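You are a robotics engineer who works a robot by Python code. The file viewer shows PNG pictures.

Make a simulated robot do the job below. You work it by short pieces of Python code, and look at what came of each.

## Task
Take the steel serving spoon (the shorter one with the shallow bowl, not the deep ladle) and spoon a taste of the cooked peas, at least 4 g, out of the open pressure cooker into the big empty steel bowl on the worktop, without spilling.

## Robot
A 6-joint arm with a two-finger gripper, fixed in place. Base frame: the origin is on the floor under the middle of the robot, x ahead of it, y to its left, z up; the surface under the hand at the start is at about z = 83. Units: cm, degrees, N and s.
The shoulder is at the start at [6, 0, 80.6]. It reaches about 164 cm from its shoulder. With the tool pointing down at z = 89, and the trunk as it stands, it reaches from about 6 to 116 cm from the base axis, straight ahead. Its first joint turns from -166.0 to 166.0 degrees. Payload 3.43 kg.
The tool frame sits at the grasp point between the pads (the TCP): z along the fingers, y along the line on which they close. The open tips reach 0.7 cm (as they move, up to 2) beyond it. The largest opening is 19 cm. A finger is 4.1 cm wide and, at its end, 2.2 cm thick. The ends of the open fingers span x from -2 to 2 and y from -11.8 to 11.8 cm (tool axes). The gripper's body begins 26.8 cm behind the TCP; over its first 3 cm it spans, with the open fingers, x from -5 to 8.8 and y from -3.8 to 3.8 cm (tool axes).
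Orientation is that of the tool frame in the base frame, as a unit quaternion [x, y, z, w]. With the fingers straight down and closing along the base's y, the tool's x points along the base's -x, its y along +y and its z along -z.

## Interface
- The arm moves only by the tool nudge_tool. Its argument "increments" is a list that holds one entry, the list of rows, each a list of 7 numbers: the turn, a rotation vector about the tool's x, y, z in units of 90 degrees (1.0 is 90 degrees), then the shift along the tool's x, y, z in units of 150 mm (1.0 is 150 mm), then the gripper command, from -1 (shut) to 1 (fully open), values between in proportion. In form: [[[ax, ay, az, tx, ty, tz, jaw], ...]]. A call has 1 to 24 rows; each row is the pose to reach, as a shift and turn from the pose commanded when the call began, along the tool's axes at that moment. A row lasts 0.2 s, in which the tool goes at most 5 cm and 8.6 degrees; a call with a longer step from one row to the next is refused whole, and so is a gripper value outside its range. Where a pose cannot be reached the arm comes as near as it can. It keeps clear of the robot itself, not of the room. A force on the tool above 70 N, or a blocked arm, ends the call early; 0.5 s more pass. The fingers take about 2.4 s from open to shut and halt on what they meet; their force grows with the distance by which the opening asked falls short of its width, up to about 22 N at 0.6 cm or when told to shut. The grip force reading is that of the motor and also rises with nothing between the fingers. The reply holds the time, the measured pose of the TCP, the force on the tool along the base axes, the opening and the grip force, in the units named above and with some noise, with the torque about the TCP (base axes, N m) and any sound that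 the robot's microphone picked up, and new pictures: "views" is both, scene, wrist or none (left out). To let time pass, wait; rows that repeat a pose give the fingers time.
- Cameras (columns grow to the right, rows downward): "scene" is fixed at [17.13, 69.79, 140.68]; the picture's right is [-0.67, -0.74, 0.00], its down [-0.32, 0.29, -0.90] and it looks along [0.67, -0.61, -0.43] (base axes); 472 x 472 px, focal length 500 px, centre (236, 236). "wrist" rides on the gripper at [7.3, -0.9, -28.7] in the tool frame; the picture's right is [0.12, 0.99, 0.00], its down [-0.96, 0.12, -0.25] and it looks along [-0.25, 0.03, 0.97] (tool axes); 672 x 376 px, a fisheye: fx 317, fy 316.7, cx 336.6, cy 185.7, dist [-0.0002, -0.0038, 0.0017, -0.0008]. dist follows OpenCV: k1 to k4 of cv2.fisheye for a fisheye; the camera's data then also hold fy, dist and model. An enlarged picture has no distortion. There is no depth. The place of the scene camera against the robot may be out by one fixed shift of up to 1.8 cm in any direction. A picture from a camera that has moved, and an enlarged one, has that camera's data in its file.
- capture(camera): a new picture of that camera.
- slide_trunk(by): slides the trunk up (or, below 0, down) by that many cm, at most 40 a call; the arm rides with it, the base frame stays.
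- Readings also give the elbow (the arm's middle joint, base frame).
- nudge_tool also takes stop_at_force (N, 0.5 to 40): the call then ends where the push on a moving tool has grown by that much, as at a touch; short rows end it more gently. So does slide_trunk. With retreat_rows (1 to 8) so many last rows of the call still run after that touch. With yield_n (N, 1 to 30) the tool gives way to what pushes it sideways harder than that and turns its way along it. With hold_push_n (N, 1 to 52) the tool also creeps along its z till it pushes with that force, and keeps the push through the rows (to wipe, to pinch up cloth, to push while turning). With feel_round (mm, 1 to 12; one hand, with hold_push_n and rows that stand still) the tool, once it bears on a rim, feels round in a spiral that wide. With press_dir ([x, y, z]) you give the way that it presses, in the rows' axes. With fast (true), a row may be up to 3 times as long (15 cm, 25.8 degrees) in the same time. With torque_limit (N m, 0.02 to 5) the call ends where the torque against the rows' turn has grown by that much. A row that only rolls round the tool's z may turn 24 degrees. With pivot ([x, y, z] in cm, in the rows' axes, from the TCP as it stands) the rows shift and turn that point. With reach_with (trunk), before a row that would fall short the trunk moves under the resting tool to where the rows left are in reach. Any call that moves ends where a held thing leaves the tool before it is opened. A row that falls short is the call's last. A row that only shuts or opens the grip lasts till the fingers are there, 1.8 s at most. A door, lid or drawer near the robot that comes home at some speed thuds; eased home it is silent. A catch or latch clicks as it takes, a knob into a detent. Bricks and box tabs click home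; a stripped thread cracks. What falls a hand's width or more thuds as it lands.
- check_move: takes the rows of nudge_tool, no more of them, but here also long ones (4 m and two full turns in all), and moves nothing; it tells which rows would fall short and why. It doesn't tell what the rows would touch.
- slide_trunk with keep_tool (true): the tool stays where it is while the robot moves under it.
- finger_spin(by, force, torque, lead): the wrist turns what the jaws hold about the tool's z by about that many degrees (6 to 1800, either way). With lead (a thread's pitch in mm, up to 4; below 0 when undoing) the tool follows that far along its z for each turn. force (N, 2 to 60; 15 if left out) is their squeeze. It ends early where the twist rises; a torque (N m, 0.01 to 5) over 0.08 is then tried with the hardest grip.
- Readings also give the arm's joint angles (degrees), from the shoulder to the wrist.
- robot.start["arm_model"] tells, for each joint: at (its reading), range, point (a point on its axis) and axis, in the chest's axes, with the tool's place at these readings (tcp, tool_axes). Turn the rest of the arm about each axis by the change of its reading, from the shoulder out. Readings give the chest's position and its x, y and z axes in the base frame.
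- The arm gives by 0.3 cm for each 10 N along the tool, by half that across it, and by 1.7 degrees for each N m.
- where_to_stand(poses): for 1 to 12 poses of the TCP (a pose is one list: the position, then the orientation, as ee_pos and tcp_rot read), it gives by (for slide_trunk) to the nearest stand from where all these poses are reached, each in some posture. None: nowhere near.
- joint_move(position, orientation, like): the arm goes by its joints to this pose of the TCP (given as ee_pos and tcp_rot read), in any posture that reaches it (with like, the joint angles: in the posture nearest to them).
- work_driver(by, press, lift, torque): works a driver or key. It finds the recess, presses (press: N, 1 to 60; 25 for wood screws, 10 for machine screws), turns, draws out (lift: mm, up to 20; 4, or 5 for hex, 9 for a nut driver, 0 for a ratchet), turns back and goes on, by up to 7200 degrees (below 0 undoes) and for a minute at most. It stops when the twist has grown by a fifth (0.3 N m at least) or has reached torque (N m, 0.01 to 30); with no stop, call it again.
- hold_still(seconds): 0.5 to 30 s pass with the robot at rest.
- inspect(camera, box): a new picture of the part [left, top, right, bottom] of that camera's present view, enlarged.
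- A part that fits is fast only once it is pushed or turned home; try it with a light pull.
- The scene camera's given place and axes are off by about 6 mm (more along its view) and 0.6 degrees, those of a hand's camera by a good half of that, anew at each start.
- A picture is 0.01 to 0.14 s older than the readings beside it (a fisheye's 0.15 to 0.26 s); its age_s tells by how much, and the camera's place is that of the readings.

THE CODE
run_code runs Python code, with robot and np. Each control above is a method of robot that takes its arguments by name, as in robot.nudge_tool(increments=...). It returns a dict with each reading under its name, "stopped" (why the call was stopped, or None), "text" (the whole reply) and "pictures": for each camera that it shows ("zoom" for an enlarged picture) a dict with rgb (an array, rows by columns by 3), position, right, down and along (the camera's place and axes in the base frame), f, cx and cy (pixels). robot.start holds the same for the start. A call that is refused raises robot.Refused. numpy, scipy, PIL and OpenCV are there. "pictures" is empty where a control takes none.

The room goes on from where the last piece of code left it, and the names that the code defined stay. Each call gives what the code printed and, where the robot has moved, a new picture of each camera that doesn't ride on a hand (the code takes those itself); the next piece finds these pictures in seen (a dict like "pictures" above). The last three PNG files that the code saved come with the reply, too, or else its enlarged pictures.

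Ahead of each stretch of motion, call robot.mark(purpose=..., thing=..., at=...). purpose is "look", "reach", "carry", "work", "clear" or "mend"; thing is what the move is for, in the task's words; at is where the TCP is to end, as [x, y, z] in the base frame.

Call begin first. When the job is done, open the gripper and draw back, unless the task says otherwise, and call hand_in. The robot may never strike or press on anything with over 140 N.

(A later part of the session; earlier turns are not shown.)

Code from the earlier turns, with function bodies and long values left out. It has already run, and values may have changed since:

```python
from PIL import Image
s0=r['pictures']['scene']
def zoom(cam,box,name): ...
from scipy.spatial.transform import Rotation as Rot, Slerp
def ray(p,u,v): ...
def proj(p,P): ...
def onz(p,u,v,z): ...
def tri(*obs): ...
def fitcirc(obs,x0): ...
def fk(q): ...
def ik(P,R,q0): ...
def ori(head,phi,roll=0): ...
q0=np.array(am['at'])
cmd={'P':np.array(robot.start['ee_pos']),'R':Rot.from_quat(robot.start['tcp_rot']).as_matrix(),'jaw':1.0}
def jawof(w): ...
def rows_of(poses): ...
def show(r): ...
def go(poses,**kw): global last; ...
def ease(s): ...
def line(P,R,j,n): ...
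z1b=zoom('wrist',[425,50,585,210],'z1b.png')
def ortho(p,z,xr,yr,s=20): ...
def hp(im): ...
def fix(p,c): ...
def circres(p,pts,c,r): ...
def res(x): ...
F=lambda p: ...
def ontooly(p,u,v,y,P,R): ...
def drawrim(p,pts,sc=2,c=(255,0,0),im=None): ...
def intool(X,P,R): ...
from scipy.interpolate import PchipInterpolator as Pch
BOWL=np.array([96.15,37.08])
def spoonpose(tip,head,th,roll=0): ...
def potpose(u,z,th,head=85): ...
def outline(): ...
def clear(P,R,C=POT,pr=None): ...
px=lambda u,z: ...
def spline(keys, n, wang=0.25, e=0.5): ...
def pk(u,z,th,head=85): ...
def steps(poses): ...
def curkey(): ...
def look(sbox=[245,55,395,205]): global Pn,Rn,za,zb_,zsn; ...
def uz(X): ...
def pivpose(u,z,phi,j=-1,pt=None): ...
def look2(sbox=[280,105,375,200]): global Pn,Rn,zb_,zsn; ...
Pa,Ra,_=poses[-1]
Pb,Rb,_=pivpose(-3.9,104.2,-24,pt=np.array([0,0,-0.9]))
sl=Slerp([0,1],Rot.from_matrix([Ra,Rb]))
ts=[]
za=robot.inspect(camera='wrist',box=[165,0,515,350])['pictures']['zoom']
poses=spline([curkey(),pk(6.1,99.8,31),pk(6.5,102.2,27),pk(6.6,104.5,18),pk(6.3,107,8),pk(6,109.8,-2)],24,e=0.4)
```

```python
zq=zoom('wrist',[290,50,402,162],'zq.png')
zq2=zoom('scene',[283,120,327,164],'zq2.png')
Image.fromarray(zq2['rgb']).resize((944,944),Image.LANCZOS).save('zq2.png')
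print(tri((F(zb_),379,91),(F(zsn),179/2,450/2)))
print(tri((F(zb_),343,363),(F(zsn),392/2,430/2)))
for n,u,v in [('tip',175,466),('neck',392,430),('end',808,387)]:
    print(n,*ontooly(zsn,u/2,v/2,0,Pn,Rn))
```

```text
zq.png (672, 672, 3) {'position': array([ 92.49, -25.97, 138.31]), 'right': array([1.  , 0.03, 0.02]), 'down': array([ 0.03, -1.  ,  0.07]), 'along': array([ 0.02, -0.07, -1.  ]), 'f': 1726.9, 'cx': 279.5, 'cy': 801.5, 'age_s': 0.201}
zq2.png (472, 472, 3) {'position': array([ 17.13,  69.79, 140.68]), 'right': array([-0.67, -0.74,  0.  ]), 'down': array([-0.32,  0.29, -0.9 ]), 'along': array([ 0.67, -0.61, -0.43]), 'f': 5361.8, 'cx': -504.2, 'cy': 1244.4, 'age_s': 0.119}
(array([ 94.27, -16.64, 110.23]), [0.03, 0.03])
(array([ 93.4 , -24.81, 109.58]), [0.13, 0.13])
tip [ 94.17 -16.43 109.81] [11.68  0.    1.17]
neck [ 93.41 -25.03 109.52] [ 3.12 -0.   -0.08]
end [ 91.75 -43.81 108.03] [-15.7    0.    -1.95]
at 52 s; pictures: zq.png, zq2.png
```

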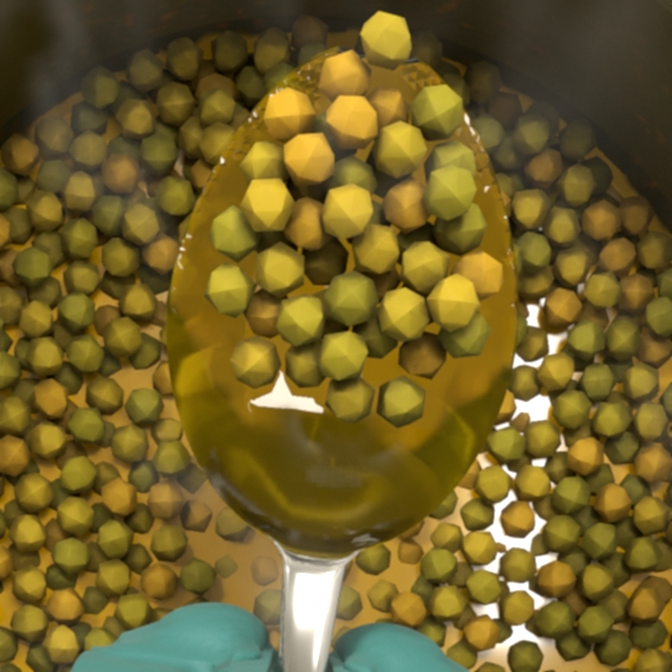

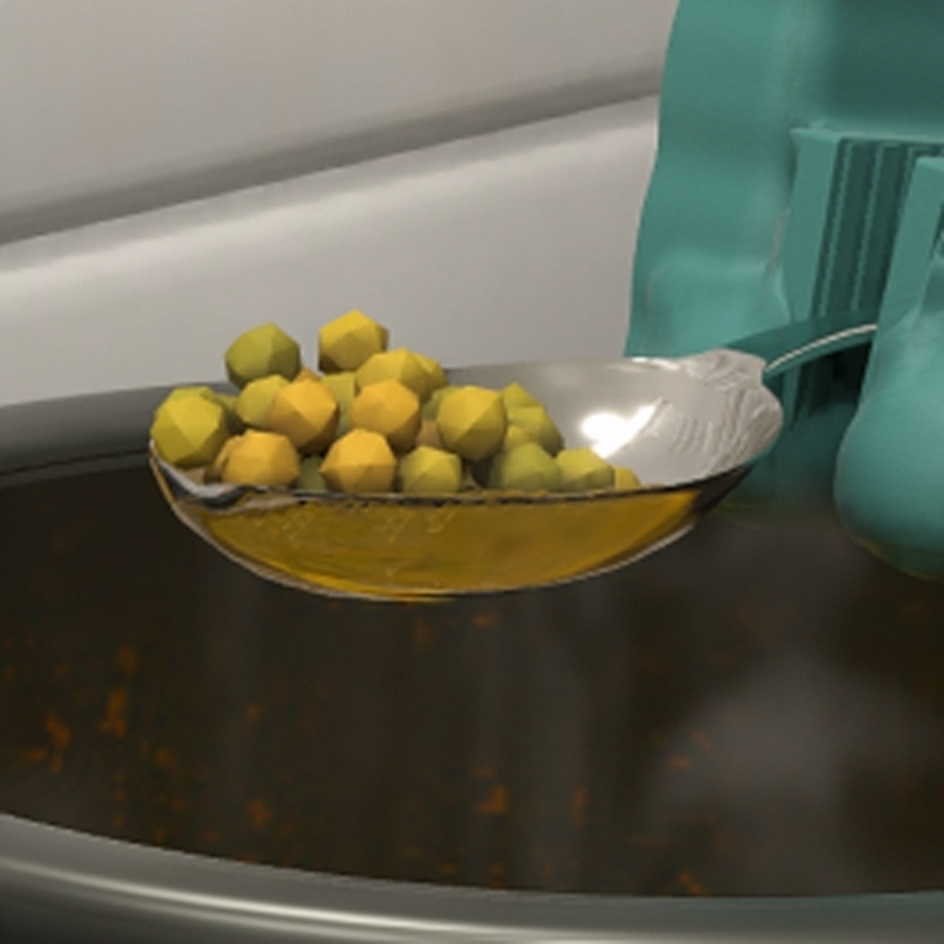

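```python
tipT=np.array([11.45,0,1.1]);DROOP=8.3
poses=spline([curkey(),pk(6,114.6,-8)],12,e=1)
print(steps(poses),np.min([clear(P,R) for P,R,_ in poses],axis=0),ik(*poses[-1][:2],q0))
c=robot.check_move(increments=[rows_of(poses)])['text'];print(c);assert 'every row' in c
robot.mark(purpose='carry',thing='spoonful of cooked peas',at=[float(v) for v in poses[-1][0]])
r=go(poses)
zq=zoom('wrist',[290,50,402,162],'zq.png')
zq2=zoom('scene',[275,85,375,185],'zq2.png')
Image.fromarray(zq2['rgb']).resize((944,944),Image.LANCZOS).save('zq2.png')
print('bottle',onz(F(z1b),510,255,83.2))
```

```text
(np.float64(0.4433875413655101), np.float64(0.7802083333333341)) [5.13 1.51 2.31] (array([ 24.81,  37.22,   0.  ,  37.35,  16.35, 110.3 ,  75.24]), np.float64(4.639844064513454e-11))
every row is in reach
time: 54.9
ee_pos: [93.18, -28.04, 112.33]
tcp_rot: [0.731, 0.668, 0.102, -0.096]
wrist_force: [-1.3, -0.1, -0.6]
torque: [-0.05, 0.01, 0.02]
opening: 0.58
finger_force: 20.4
joint angles: [24.6, 37.5, 0.0, 36.7, 16.2, 110.7, 75.5]
elbow: [48.68, -19.79, 133.85]
joints allow a turn about the tool's z of: [90.0, -240.0]
trunk travel left (down, up): [-18.1, 5.9]
chest position: [0.03, 0.0, 80.57]
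chest axes: [[1.0, 0.0, -0.0001], [0.0, 1.0, 0.0001], [0.0001, -0.0001, 1.0]]
err [ 0.17  0.09 -0.11] [-0.18  0.25 -0.12]
zq.png (672, 672, 3) {'position': array([ 92.11, -28.95, 141.95]), 'right': array([1.  , 0.03, 0.03]), 'down': array([ 0.03, -1.  , -0.03]), 'along': array([ 0.03,  0.03, -1.  ]), 'f': 1726.9, 'cx': 279.5, 'cy': 801.5, 'age_s': 0.215}
zq2.png (472, 472, 3) {'position': array([ 17.13,  69.79, 140.68]), 'right': array([-0.67, -0.74,  0.  ]), 'down': array([-0.32,  0.29, -0.9 ]), 'along': array([ 0.67, -0.61, -0.43]), 'f': 2359.2, 'cx': -184.1, 'cy': 712.7, 'age_s': 0.099}
bottle [113.86  45.34  83.2 ]
at 55 s; pictures: scene, zq.png, zq2.png
```

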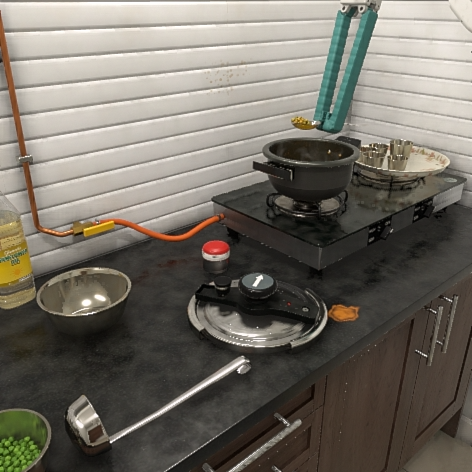

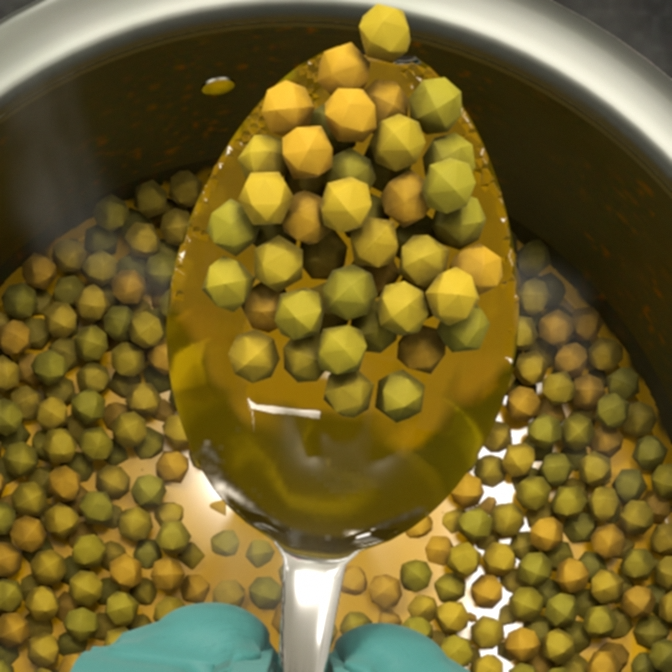

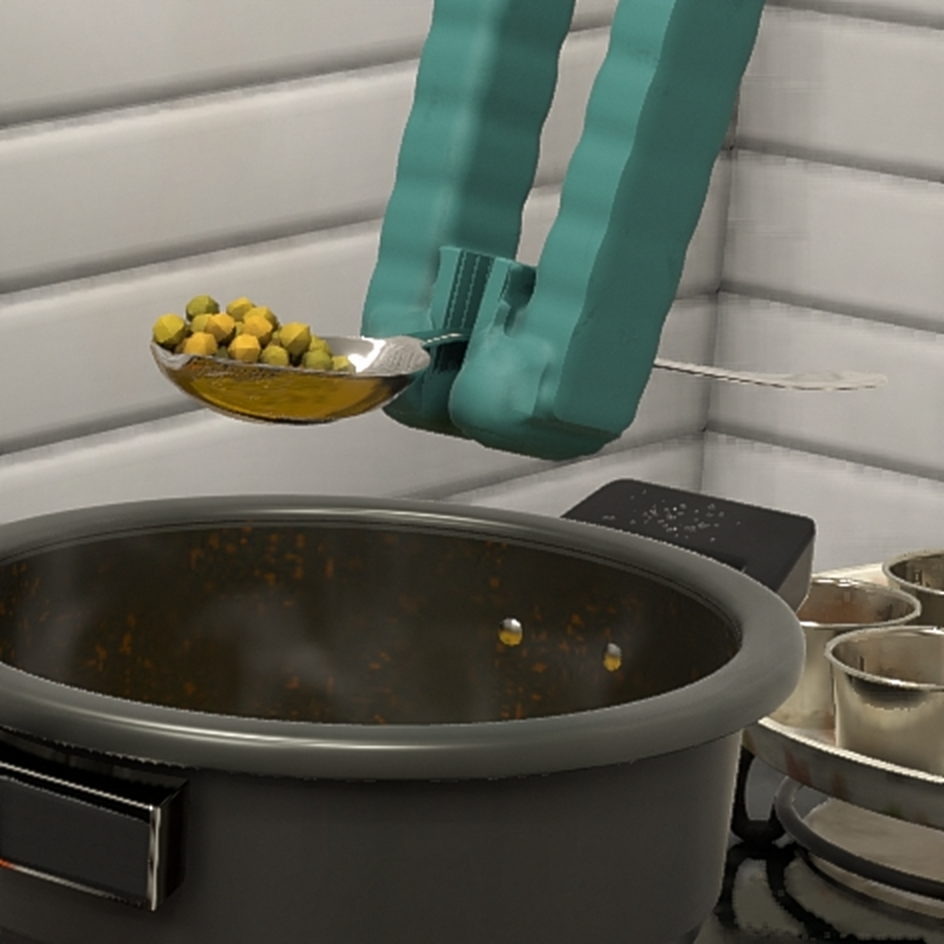

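```python
HB=103
def bk(u,z,th,head=HB,roll=0):
    a=np.array([np.cos(np.radians(head)),np.sin(np.radians(head))]);return [*(BOWL+a*u),z,head,th,roll]
bprof=np.array([(0,83.5),(4.4,83.5),(6,84.8),(7.2,87.5),(7.9,90.8),(8.6,90.8)]);bprofd=np.vstack([np.linspace(bprof[i],bprof[i+1],15) for i in range(len(bprof)-1)])
poses=spline([curkey(),[94.6,5,114.8,90,-6,0],[95,21,113.6,96,-5.5,0],[95.2,35,105.5,101,-5,0],bk(3.6,96.3,-4)],24,e=1)
print(steps(poses),np.min([clear(P,R) for P,R,_ in poses],axis=0),np.min([clear(P,R,BOWL,bprofd) for P,R,_ in poses],axis=0))
c=robot.check_move(increments=[rows_of(poses)])['text'];print(c);assert 'every row' in c
assert np.min([clear(P,R) for P,R,_ in poses])>2
robot.mark(purpose='carry',thing='spoonful of cooked peas to the big steel bowl',at=[float(v) for v in poses[-1][0]])
r=go(poses)
look([20,215,190,385])
```

```text
(np.float64(4.127917530044189), np.float64(1.6333027697509466)) [5.03 3.27 3.39] [5.83 4.45 1.93]
every row is in reach
time: 60.0
ee_pos: [97.94, 29.75, 95.0]
tcp_rot: [0.617, 0.779, 0.067, -0.086]
wrist_force: [0.3, 0.5, -1.7]
torque: [-0.03, 0.03, 0.01]
opening: 0.58
finger_force: 20.9
joint angles: [-12.5, 35.4, 0.0, 59.8, 12.6, 85.2, 88.2]
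elbow: [49.62, 9.78, 135.45]
joints allow a turn about the tool's z of: [80.0, -260.0]
trunk travel left (down, up): [-18.1, 5.9]
chest position: [0.03, 0.02, 80.58]
chest axes: [[1.0, 0.0, -0.0002], [0.0, 1.0, -0.0002], [0.0002, 0.0002, 1.0]]
err [0.03 0.29 0.06] [0.19 0.15 0.25]
at 60 s; pictures: scene, za.png, zb_.png, zsn.png
```

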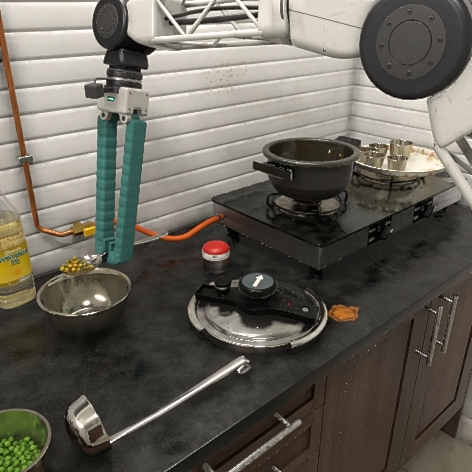

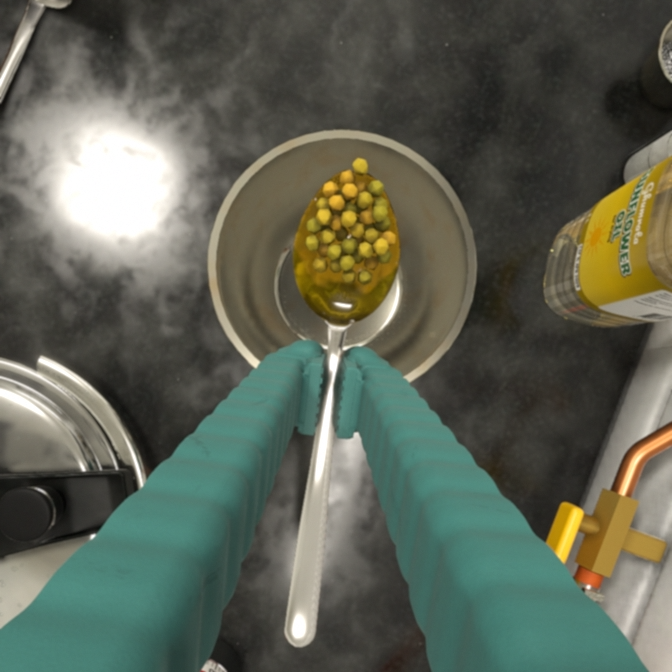

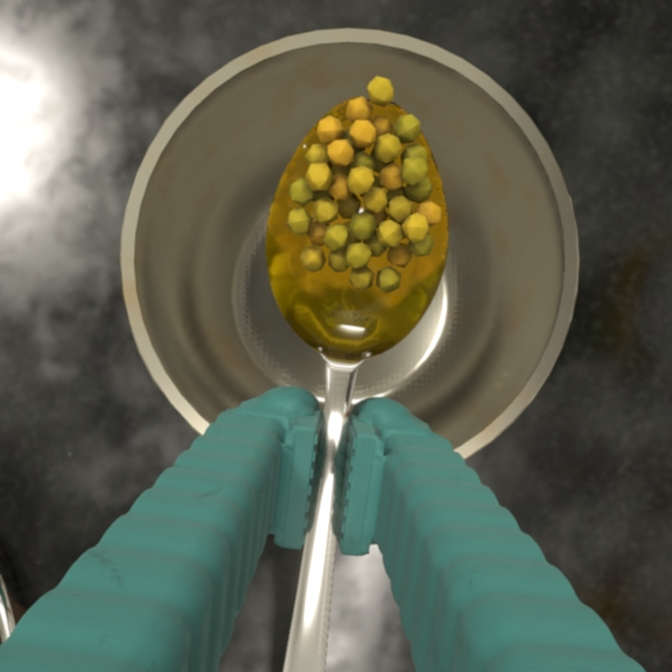

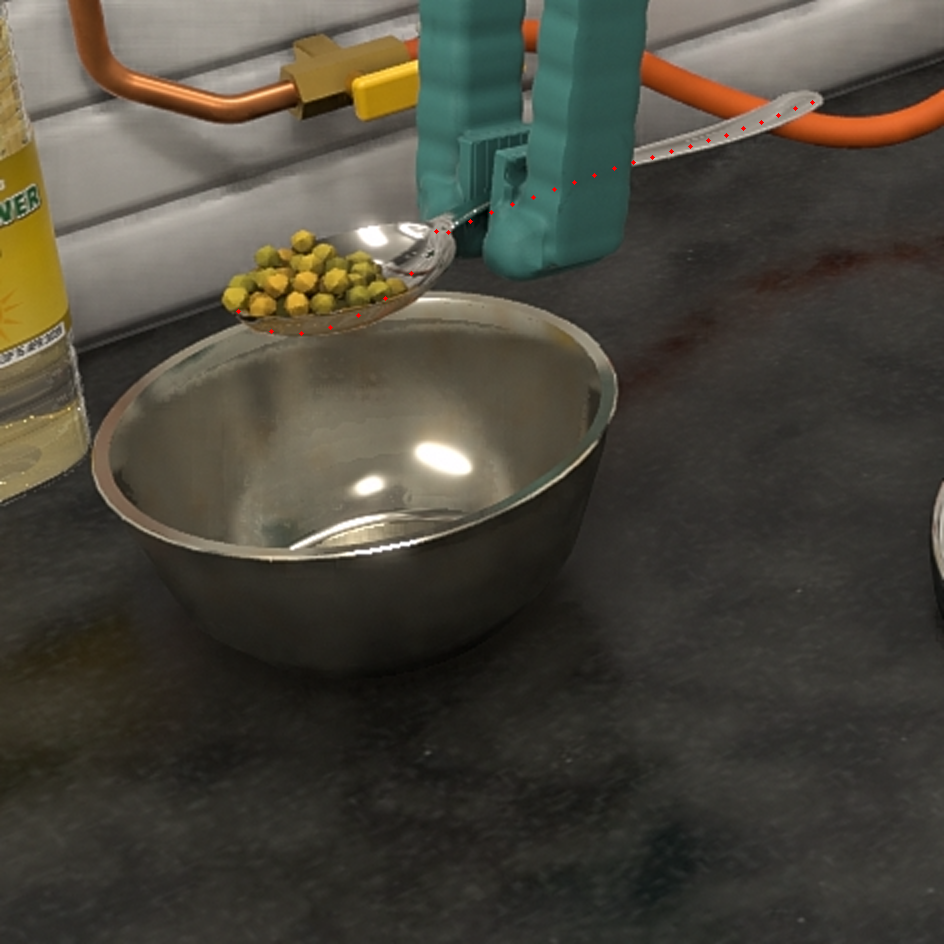

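```python
poses=spline([curkey(),bk(3.6,92.3,15,104),bk(3.0,88.8,35,105),bk(1.8,87.0,54,106.5),bk(0.4,86.6,70,108),bk(-0.3,86.8,80,109)],24,e=0.5)
print(steps(poses),np.min([clear(P,R,BOWL,bprofd) for P,R,_ in poses],axis=0),ik(*poses[-1][:2],q0))
c=robot.check_move(increments=[rows_of(poses)])['text'];print(c);assert 'every row' in c
assert np.min([clear(P,R,BOWL,bprofd) for P,R,_ in poses])>1.2
robot.mark(purpose='work',thing='cooked peas into the big steel bowl',at=[float(v) for v in poses[-1][0]])
r=go(poses)
last=robot.hold_still(seconds=1.5);print(last['text'])
look([0,215,170,385])
```

```text
(np.float64(0.5002886759797688), np.float64(4.582672772407848)) [3.1  4.25 1.89] (array([-42.47,  48.59,   0.  ,  61.08, -64.09, 104.5 , 116.85]), np.float64(2.842170943040401e-14))
every row is in reach
time: 65.5
ee_pos: [96.97, 34.52, 98.05]
tcp_rot: [0.468, 0.663, -0.34, 0.475]
wrist_force: [0.0, -0.1, -0.3]
torque: [0.0, -0.02, -0.01]
opening: 0.58
finger_force: 20.4
joint angles: [-42.5, 48.5, 0.0, 61.2, -64.0, 104.3, 116.5]
elbow: [47.38, 37.96, 124.01]
joints allow a turn about the tool's z of: [50.0, -290.0]
trunk travel left (down, up): [-18.1, 5.9]
chest position: [0.03, 0.04, 80.58]
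chest axes: [[1.0, 0.0, -0.0001], [0.0, 1.0, -0.0004], [0.0001, 0.0004, 1.0]]
err [-0.11  0.14  0.03] [0.08 0.41 0.31]
time: 67.0
ee_pos: [96.97, 34.52, 98.06]
tcp_rot: [0.468, 0.663, -0.34, 0.475]
wrist_force: [-0.6, 0.0, -0.7]
mean force: [0.03, 0.01, -0.79]
torque: [-0.02, 0.03, -0.03]
opening: 0.58
finger_force: 20.1
joint angles: [-42.5, 48.5, 0.0, 61.1, -64.0, 104.4, 116.5]
elbow: [47.38, 37.96, 124.01]
trunk travel left (down, up): [-18.1, 5.9]
chest position: [0.03, 0.04, 80.57]
chest axes: [[1.0, 0.0, -0.0001], [0.0, 1.0, -0.0004], [0.0001, 0.0004, 1.0]]
at 67 s; pictures: scene, za.png, zb_.png, zsn.png
```

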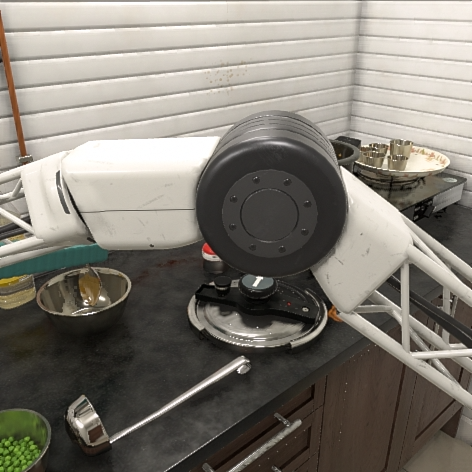

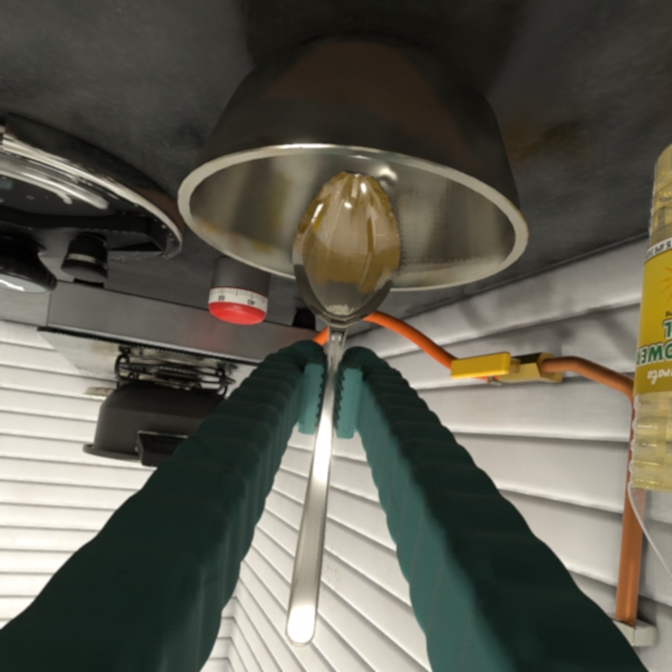

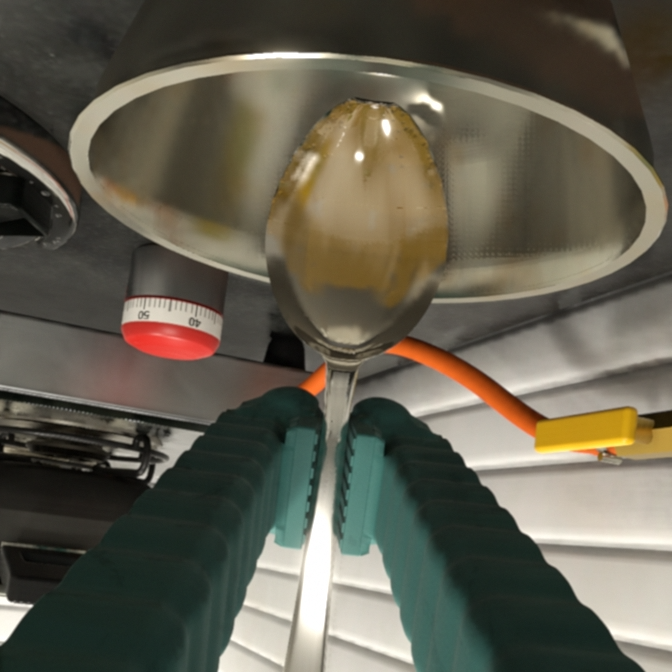

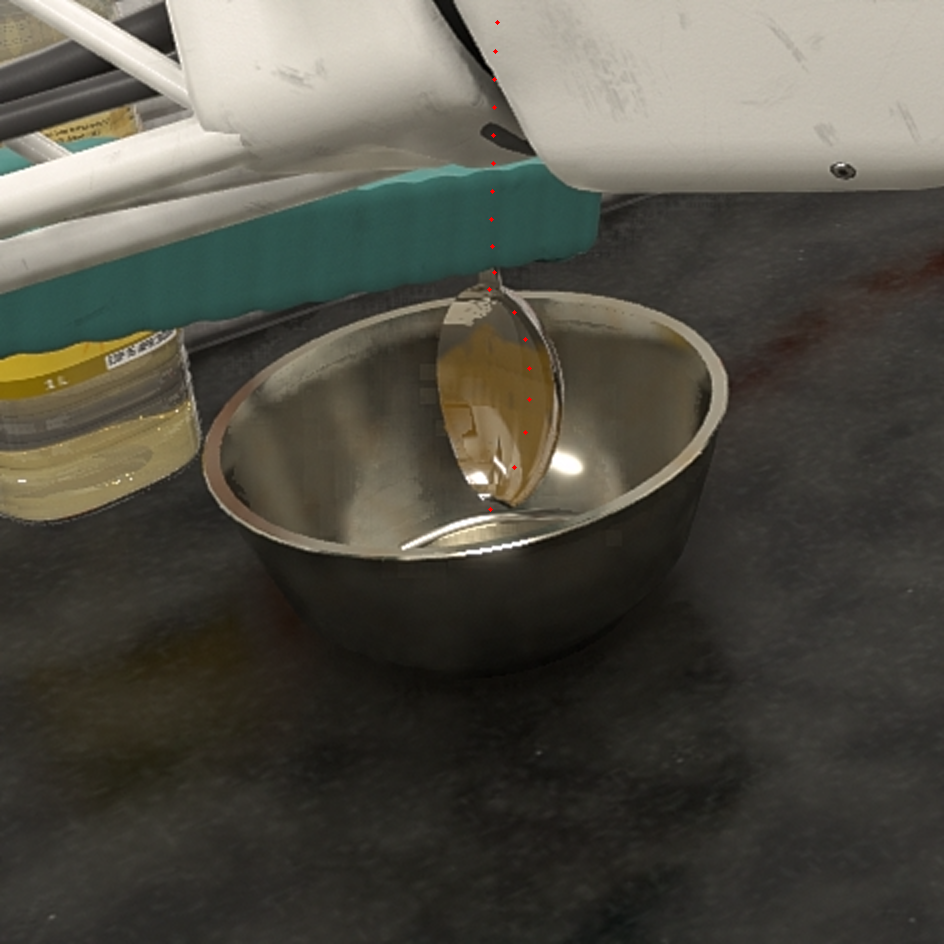

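```python
poses=spline([curkey(),bk(1.3,90.3,56,105),bk(3.2,94.6,27,100),[89,46,96,92,10,0],[82,51.5,93.3,84,5,0],[80.1,52.8,90,81.6,4.3,0]],22,e=0.6)
print(steps(poses),np.min([clear(P,R,BOWL,bprofd) for P,R,_ in poses],axis=0))
c=robot.check_move(increments=[rows_of(poses)])['text'];print(c);assert 'every row' in c
assert np.min([clear(P,R,BOWL,bprofd) for P,R,_ in poses])>2
robot.mark(purpose='carry',thing='steel serving spoon back to the worktop',at=[float(v) for v in poses[-1][0]])
r=go(poses)
wv=robot.capture(camera='wrist')['pictures']['wrist']
Image.fromarray(wv['rgb']).resize((1344,752),Image.LANCZOS).save('wv.png')
u,v=proj(F(wv),[*BOWL,85])[0];u=int(u);v=int(v)
zq=zoom('wrist',[u-56,v-56,u+56,v+56],'zq.png')
```

```text
(np.float64(2.7412099767160214), np.float64(7.78677171246889)) [3.72 5.62 3.16]
every row is in reach
time: 71.8
ee_pos: [78.31, 41.48, 90.4]
tcp_rot: [0.755, 0.655, 0.024, -0.02]
wrist_force: [-0.8, 0.2, -0.5]
torque: [-0.04, -0.02, -0.03]
opening: 0.58
finger_force: 20.2
joint angles: [-28.3, 22.7, 0.0, 86.3, 3.2, 68.8, 125.4]
elbow: [34.03, 14.89, 144.1]
joints allow a turn about the tool's z of: [40.0, -290.0]
trunk travel left (down, up): [-18.1, 5.9]
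chest position: [0.03, 0.03, 80.58]
chest axes: [[1.0, 0.0, -0.0001], [0.0, 1.0, -0.0002], [0.0001, 0.0002, 1.0]]
err [-0.11  0.06  0.1 ] [-0.43 -0.01  0.28]
zq.png (672, 672, 3) {'position': array([ 78.07,  46.84, 119.43]), 'right': array([ 1.  , -0.02,  0.01]), 'down': array([-0.03, -0.98,  0.18]), 'along': array([ 0.  , -0.18, -0.98]), 'f': 1425.7, 'cx': -433.3, 'cy': 240.9, 'age_s': 0.202}
at 72 s; pictures: scene, wv.png, zq.png
```

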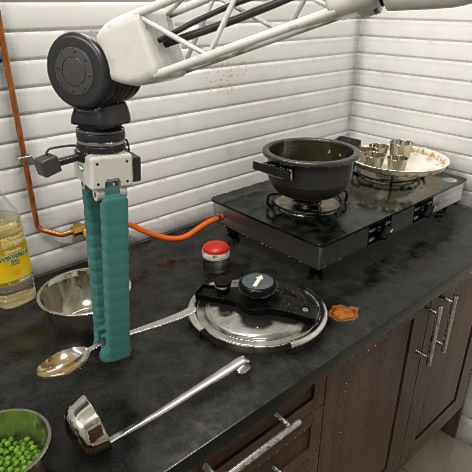

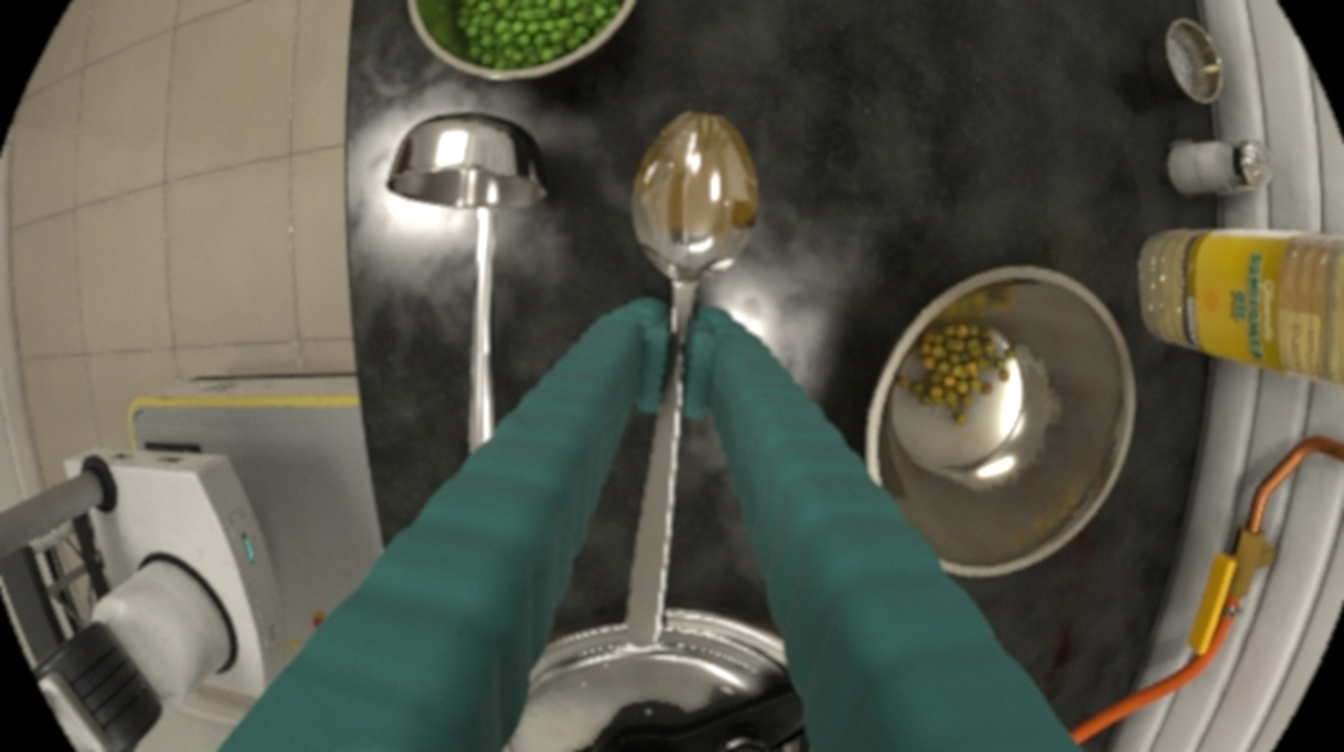

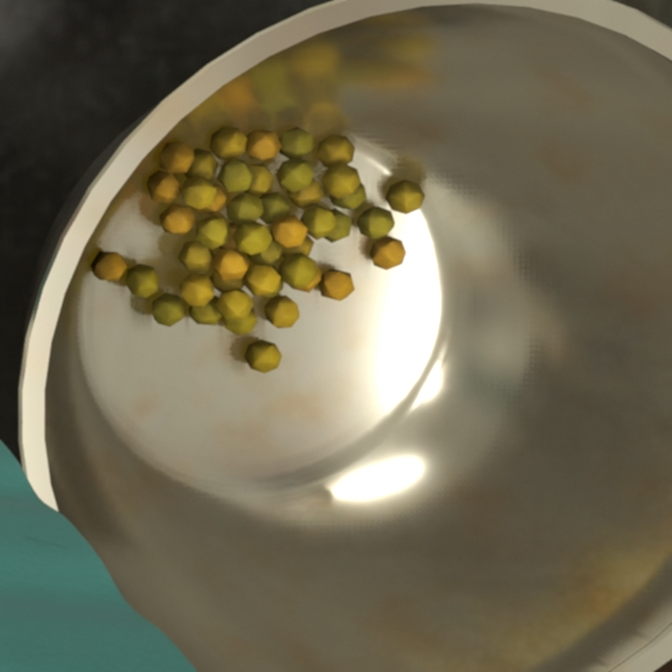

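```python
Pd=cmd['P'].copy();Rd=cmd['R'].copy();Pd[2]=85.3
robot.mark(purpose='carry',thing='steel serving spoon back to the worktop',at=[float(v) for v in Pd])
r=go([(np.r_[Pd[:2],z],Rd,-1) for z in (89.4,88.3,87.3,86.6,86.1,85.8,85.6,85.45,85.3)],stop_at_force=3)
if r['stopped']:
    Pd[2]=r['ee_pos'][2];cmd['P']=Pd.copy();cmd['R']=Rd.copy()
assert Pd[2]<86
robot.mark(purpose='clear',thing='steel serving spoon',at=[float(v) for v in Pd])
r=go([(Pd,Rd,jawof(w)) for w in (1.3,1.7,2.5,4,4)])
za=zoom('wrist',[180,0,500,320],'za.png')
zsn=zoom('scene',[30,290,210,470],'zsn.png')
```

```text
time: 74.7
ee_pos: [78.37, 41.36, 85.38]
tcp_rot: [0.755, 0.654, 0.028, -0.023]
wrist_force: [-0.4, -0.1, 1.1]
torque: [-0.05, -0.04, -0.01]
opening: 0.58
finger_force: 20.8
joint angles: [-28.2, 23.7, 0.0, 90.6, 3.5, 63.2, 124.9]
elbow: [34.89, 14.97, 143.41]
joints allow a turn about the tool's z of: [40.0, -290.0]
trunk travel left (down, up): [-18.1, 5.9]
chest position: [0.03, 0.03, 80.57]
chest axes: [[1.0, 0.0, -0.0001], [0.0, 1.0, -0.0002], [0.0001, 0.0002, 1.0]]
err [-0.05 -0.06  0.08] [ 0.14 -0.13  0.2 ]
time: 76.9
ee_pos: [78.28, 41.49, 85.43]
tcp_rot: [0.755, 0.654, 0.028, -0.022]
wrist_force: [0.0, -0.6, 0.4]
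mean force: [-0.05, -0.06, -0.39]
torque: [0.02, 0.01, 0.03]
opening: 4.0
finger_force: 0.0
joint angles: [-28.3, 23.8, 0.0, 90.4, 3.5, 63.4, 125.0]
elbow: [34.92, 15.57, 143.44]
joints allow a turn about the tool's z of: [40.0, -290.0]
trunk travel left (down, up): [-18.1, 5.9]
chest position: [0.03, 0.02, 80.57]
chest axes: [[1.0, 0.0, -0.0001], [0.0, 1.0, -0.0002], [0.0001, 0.0002, 1.0]]
err [-0.14  0.07  0.13] [ 0.05 -0.2   0.19]
za.png (672, 672, 3) {'position': array([ 78.14,  46.96, 114.59]), 'right': array([ 1.  , -0.02,  0.01]), 'down': array([-0.03, -0.98,  0.18]), 'along': array([ 0.01, -0.18, -0.98]), 'f': 526.1, 'cx': 327.0, 'cy': 400.0, 'age_s': 0.213}
zsn.png (472, 472, 3) {'position': array([ 17.13,  69.79, 140.68]), 'right': array([-0.67, -0.74,  0.  ]), 'down': array([-0.32,  0.29, -0.9 ]), 'along': array([ 0.67, -0.61, -0.43]), 'f': 1310.7, 'cx': 540.2, 'cy': -141.6, 'age_s': 0.098}
at 77 s; pictures: scene, za.png, zsn.png
```

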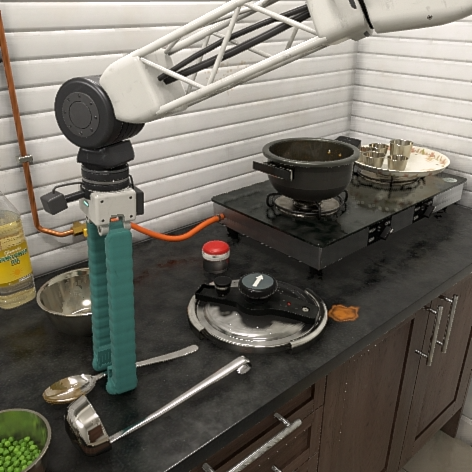

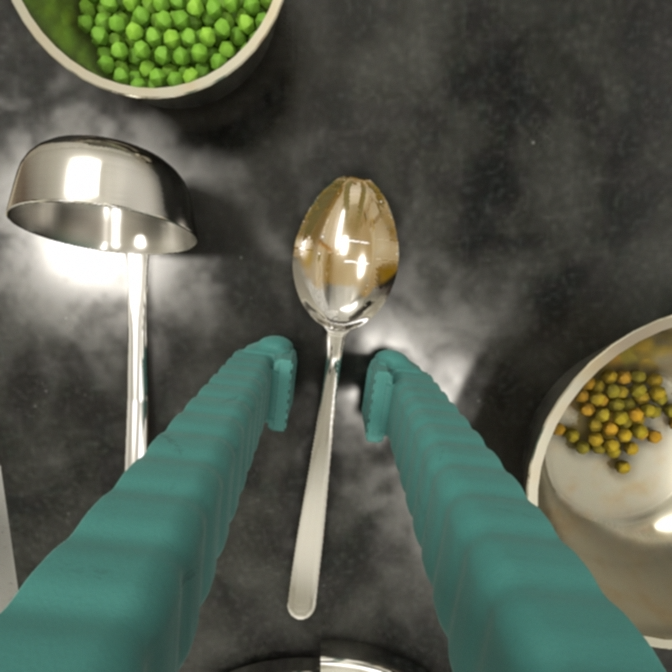

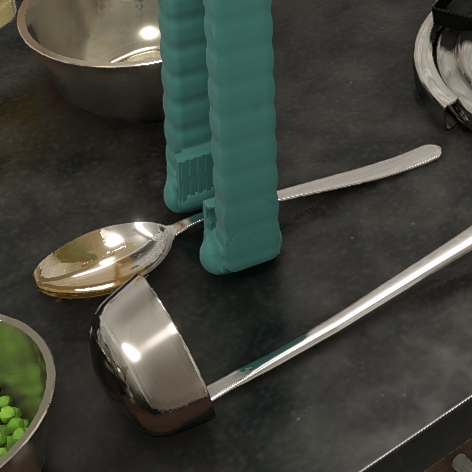

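```python
K=np.array([Pd,Pd+[0,0,9],Pd+[-2,-4,20],Pd+[-6,-12,29]]);f=Pch([0,.27,.62,1],K)
poses=[]
for i in range(1,13):
    P=f(min(1,ease(i/12)));poses.append((P,Rd,jawof(4) if P[2]<94 else 1.0))
robot.mark(purpose='clear',thing='steel serving spoon',at=[float(v) for v in poses[-1][0]])
r=go(poses)
wv=robot.capture(camera='wrist')['pictures']['wrist']
Image.fromarray(wv['rgb']).resize((1344,752),Image.LANCZOS).save('wv.png')
s9=robot.capture(camera='scene')['pictures']['scene']
Image.fromarray(np.hstack([s0['rgb'],s9['rgb']])).resize((1888,944),Image.LANCZOS).save('cmp.png')
zq=zoom('scene',[100,170,300,370],'zq.png')
Image.fromarray(zq['rgb']).resize((944,944),Image.LANCZOS).save('zq.png')
```

```text
time: 79.8
ee_pos: [72.38, 29.37, 114.23]
tcp_rot: [0.756, 0.654, 0.028, -0.025]
wrist_force: [1.4, -0.2, -0.3]
torque: [0.03, -0.03, -0.01]
opening: 18.58
finger_force: 0.1
joint angles: [-21.9, 12.6, 0.0, 74.9, 3.6, 90.4, 120.3]
elbow: [24.92, 7.51, 148.53]
joints allow a turn about the tool's z of: [50.0, -290.0]
trunk travel left (down, up): [-18.1, 5.9]
chest position: [0.03, 0.02, 80.57]
chest axes: [[1.0, 0.0, -0.0001], [0.0, 1.0, -0.0002], [0.0001, 0.0002, 1.0]]
err [-0.04 -0.05 -0.07] [0.31 0.02 0.13]
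zq.png (472, 472, 3) {'position': array([ 17.13,  69.79, 140.68]), 'right': array([-0.67, -0.74,  0.  ]), 'down': array([-0.32,  0.29, -0.9 ]), 'along': array([ 0.67, -0.61, -0.43]), 'f': 1179.6, 'cx': 321.0, 'cy': 155.8, 'age_s': 0.124}
at 80 s; pictures: scene, wv.png, cmp.png, zq.png
```

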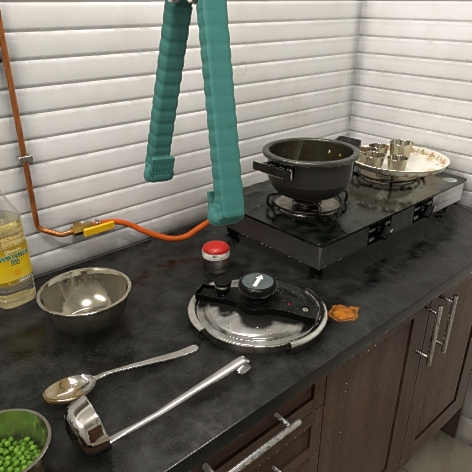

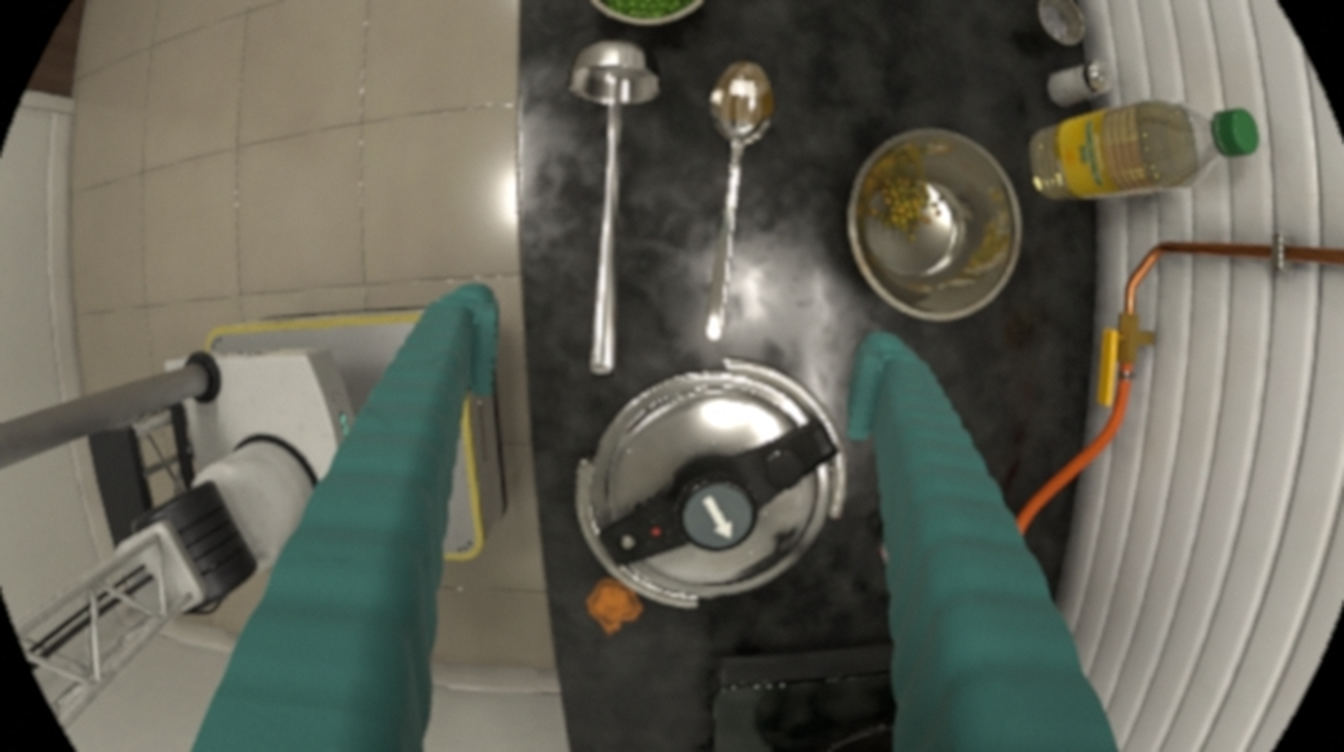

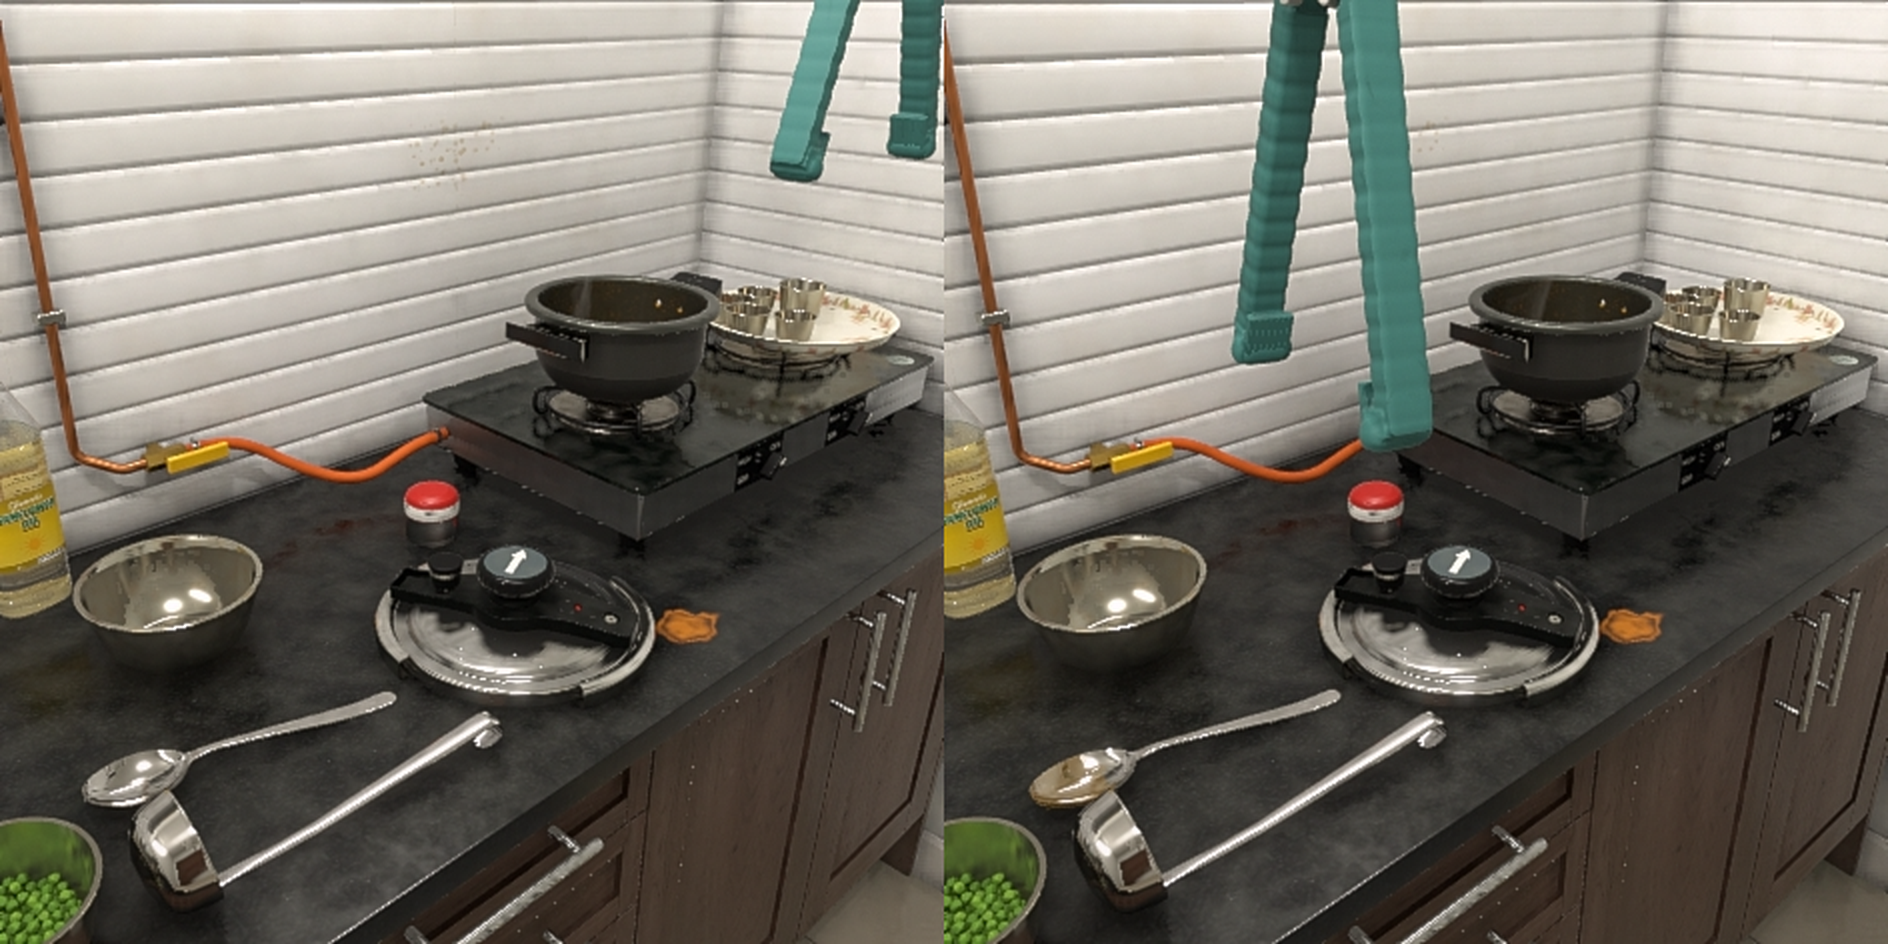

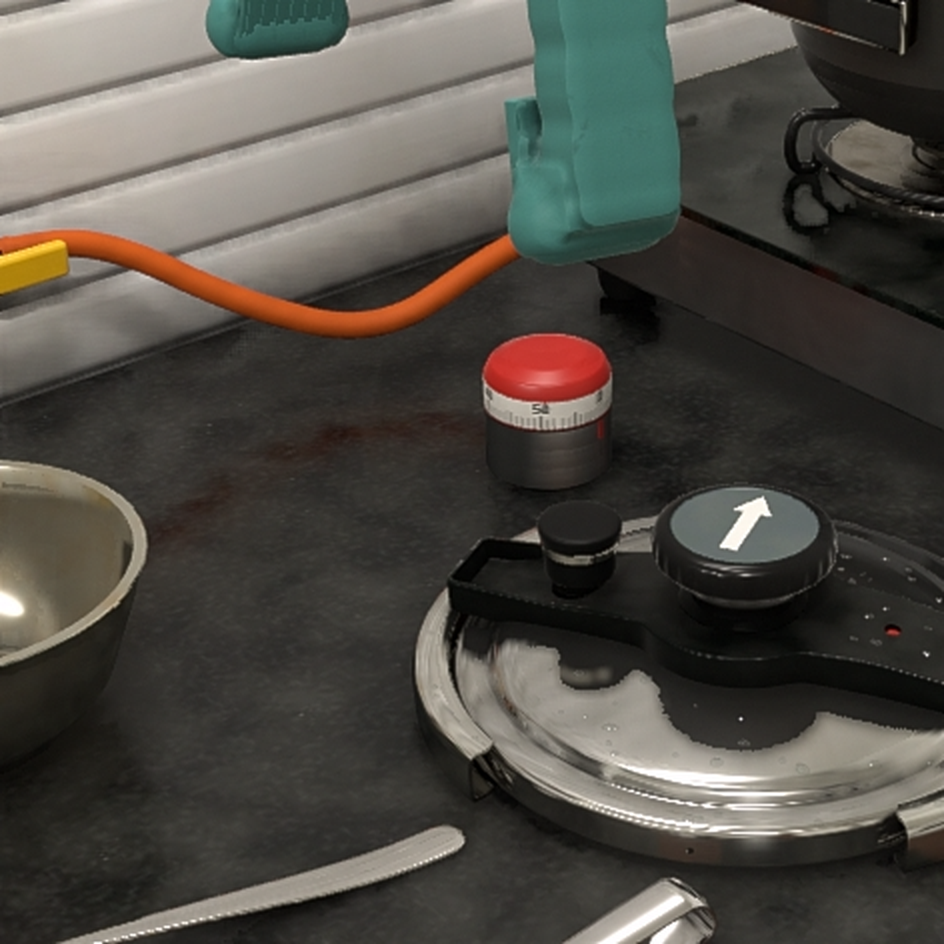

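Request:
hand_in()

```text
Handed in.
```

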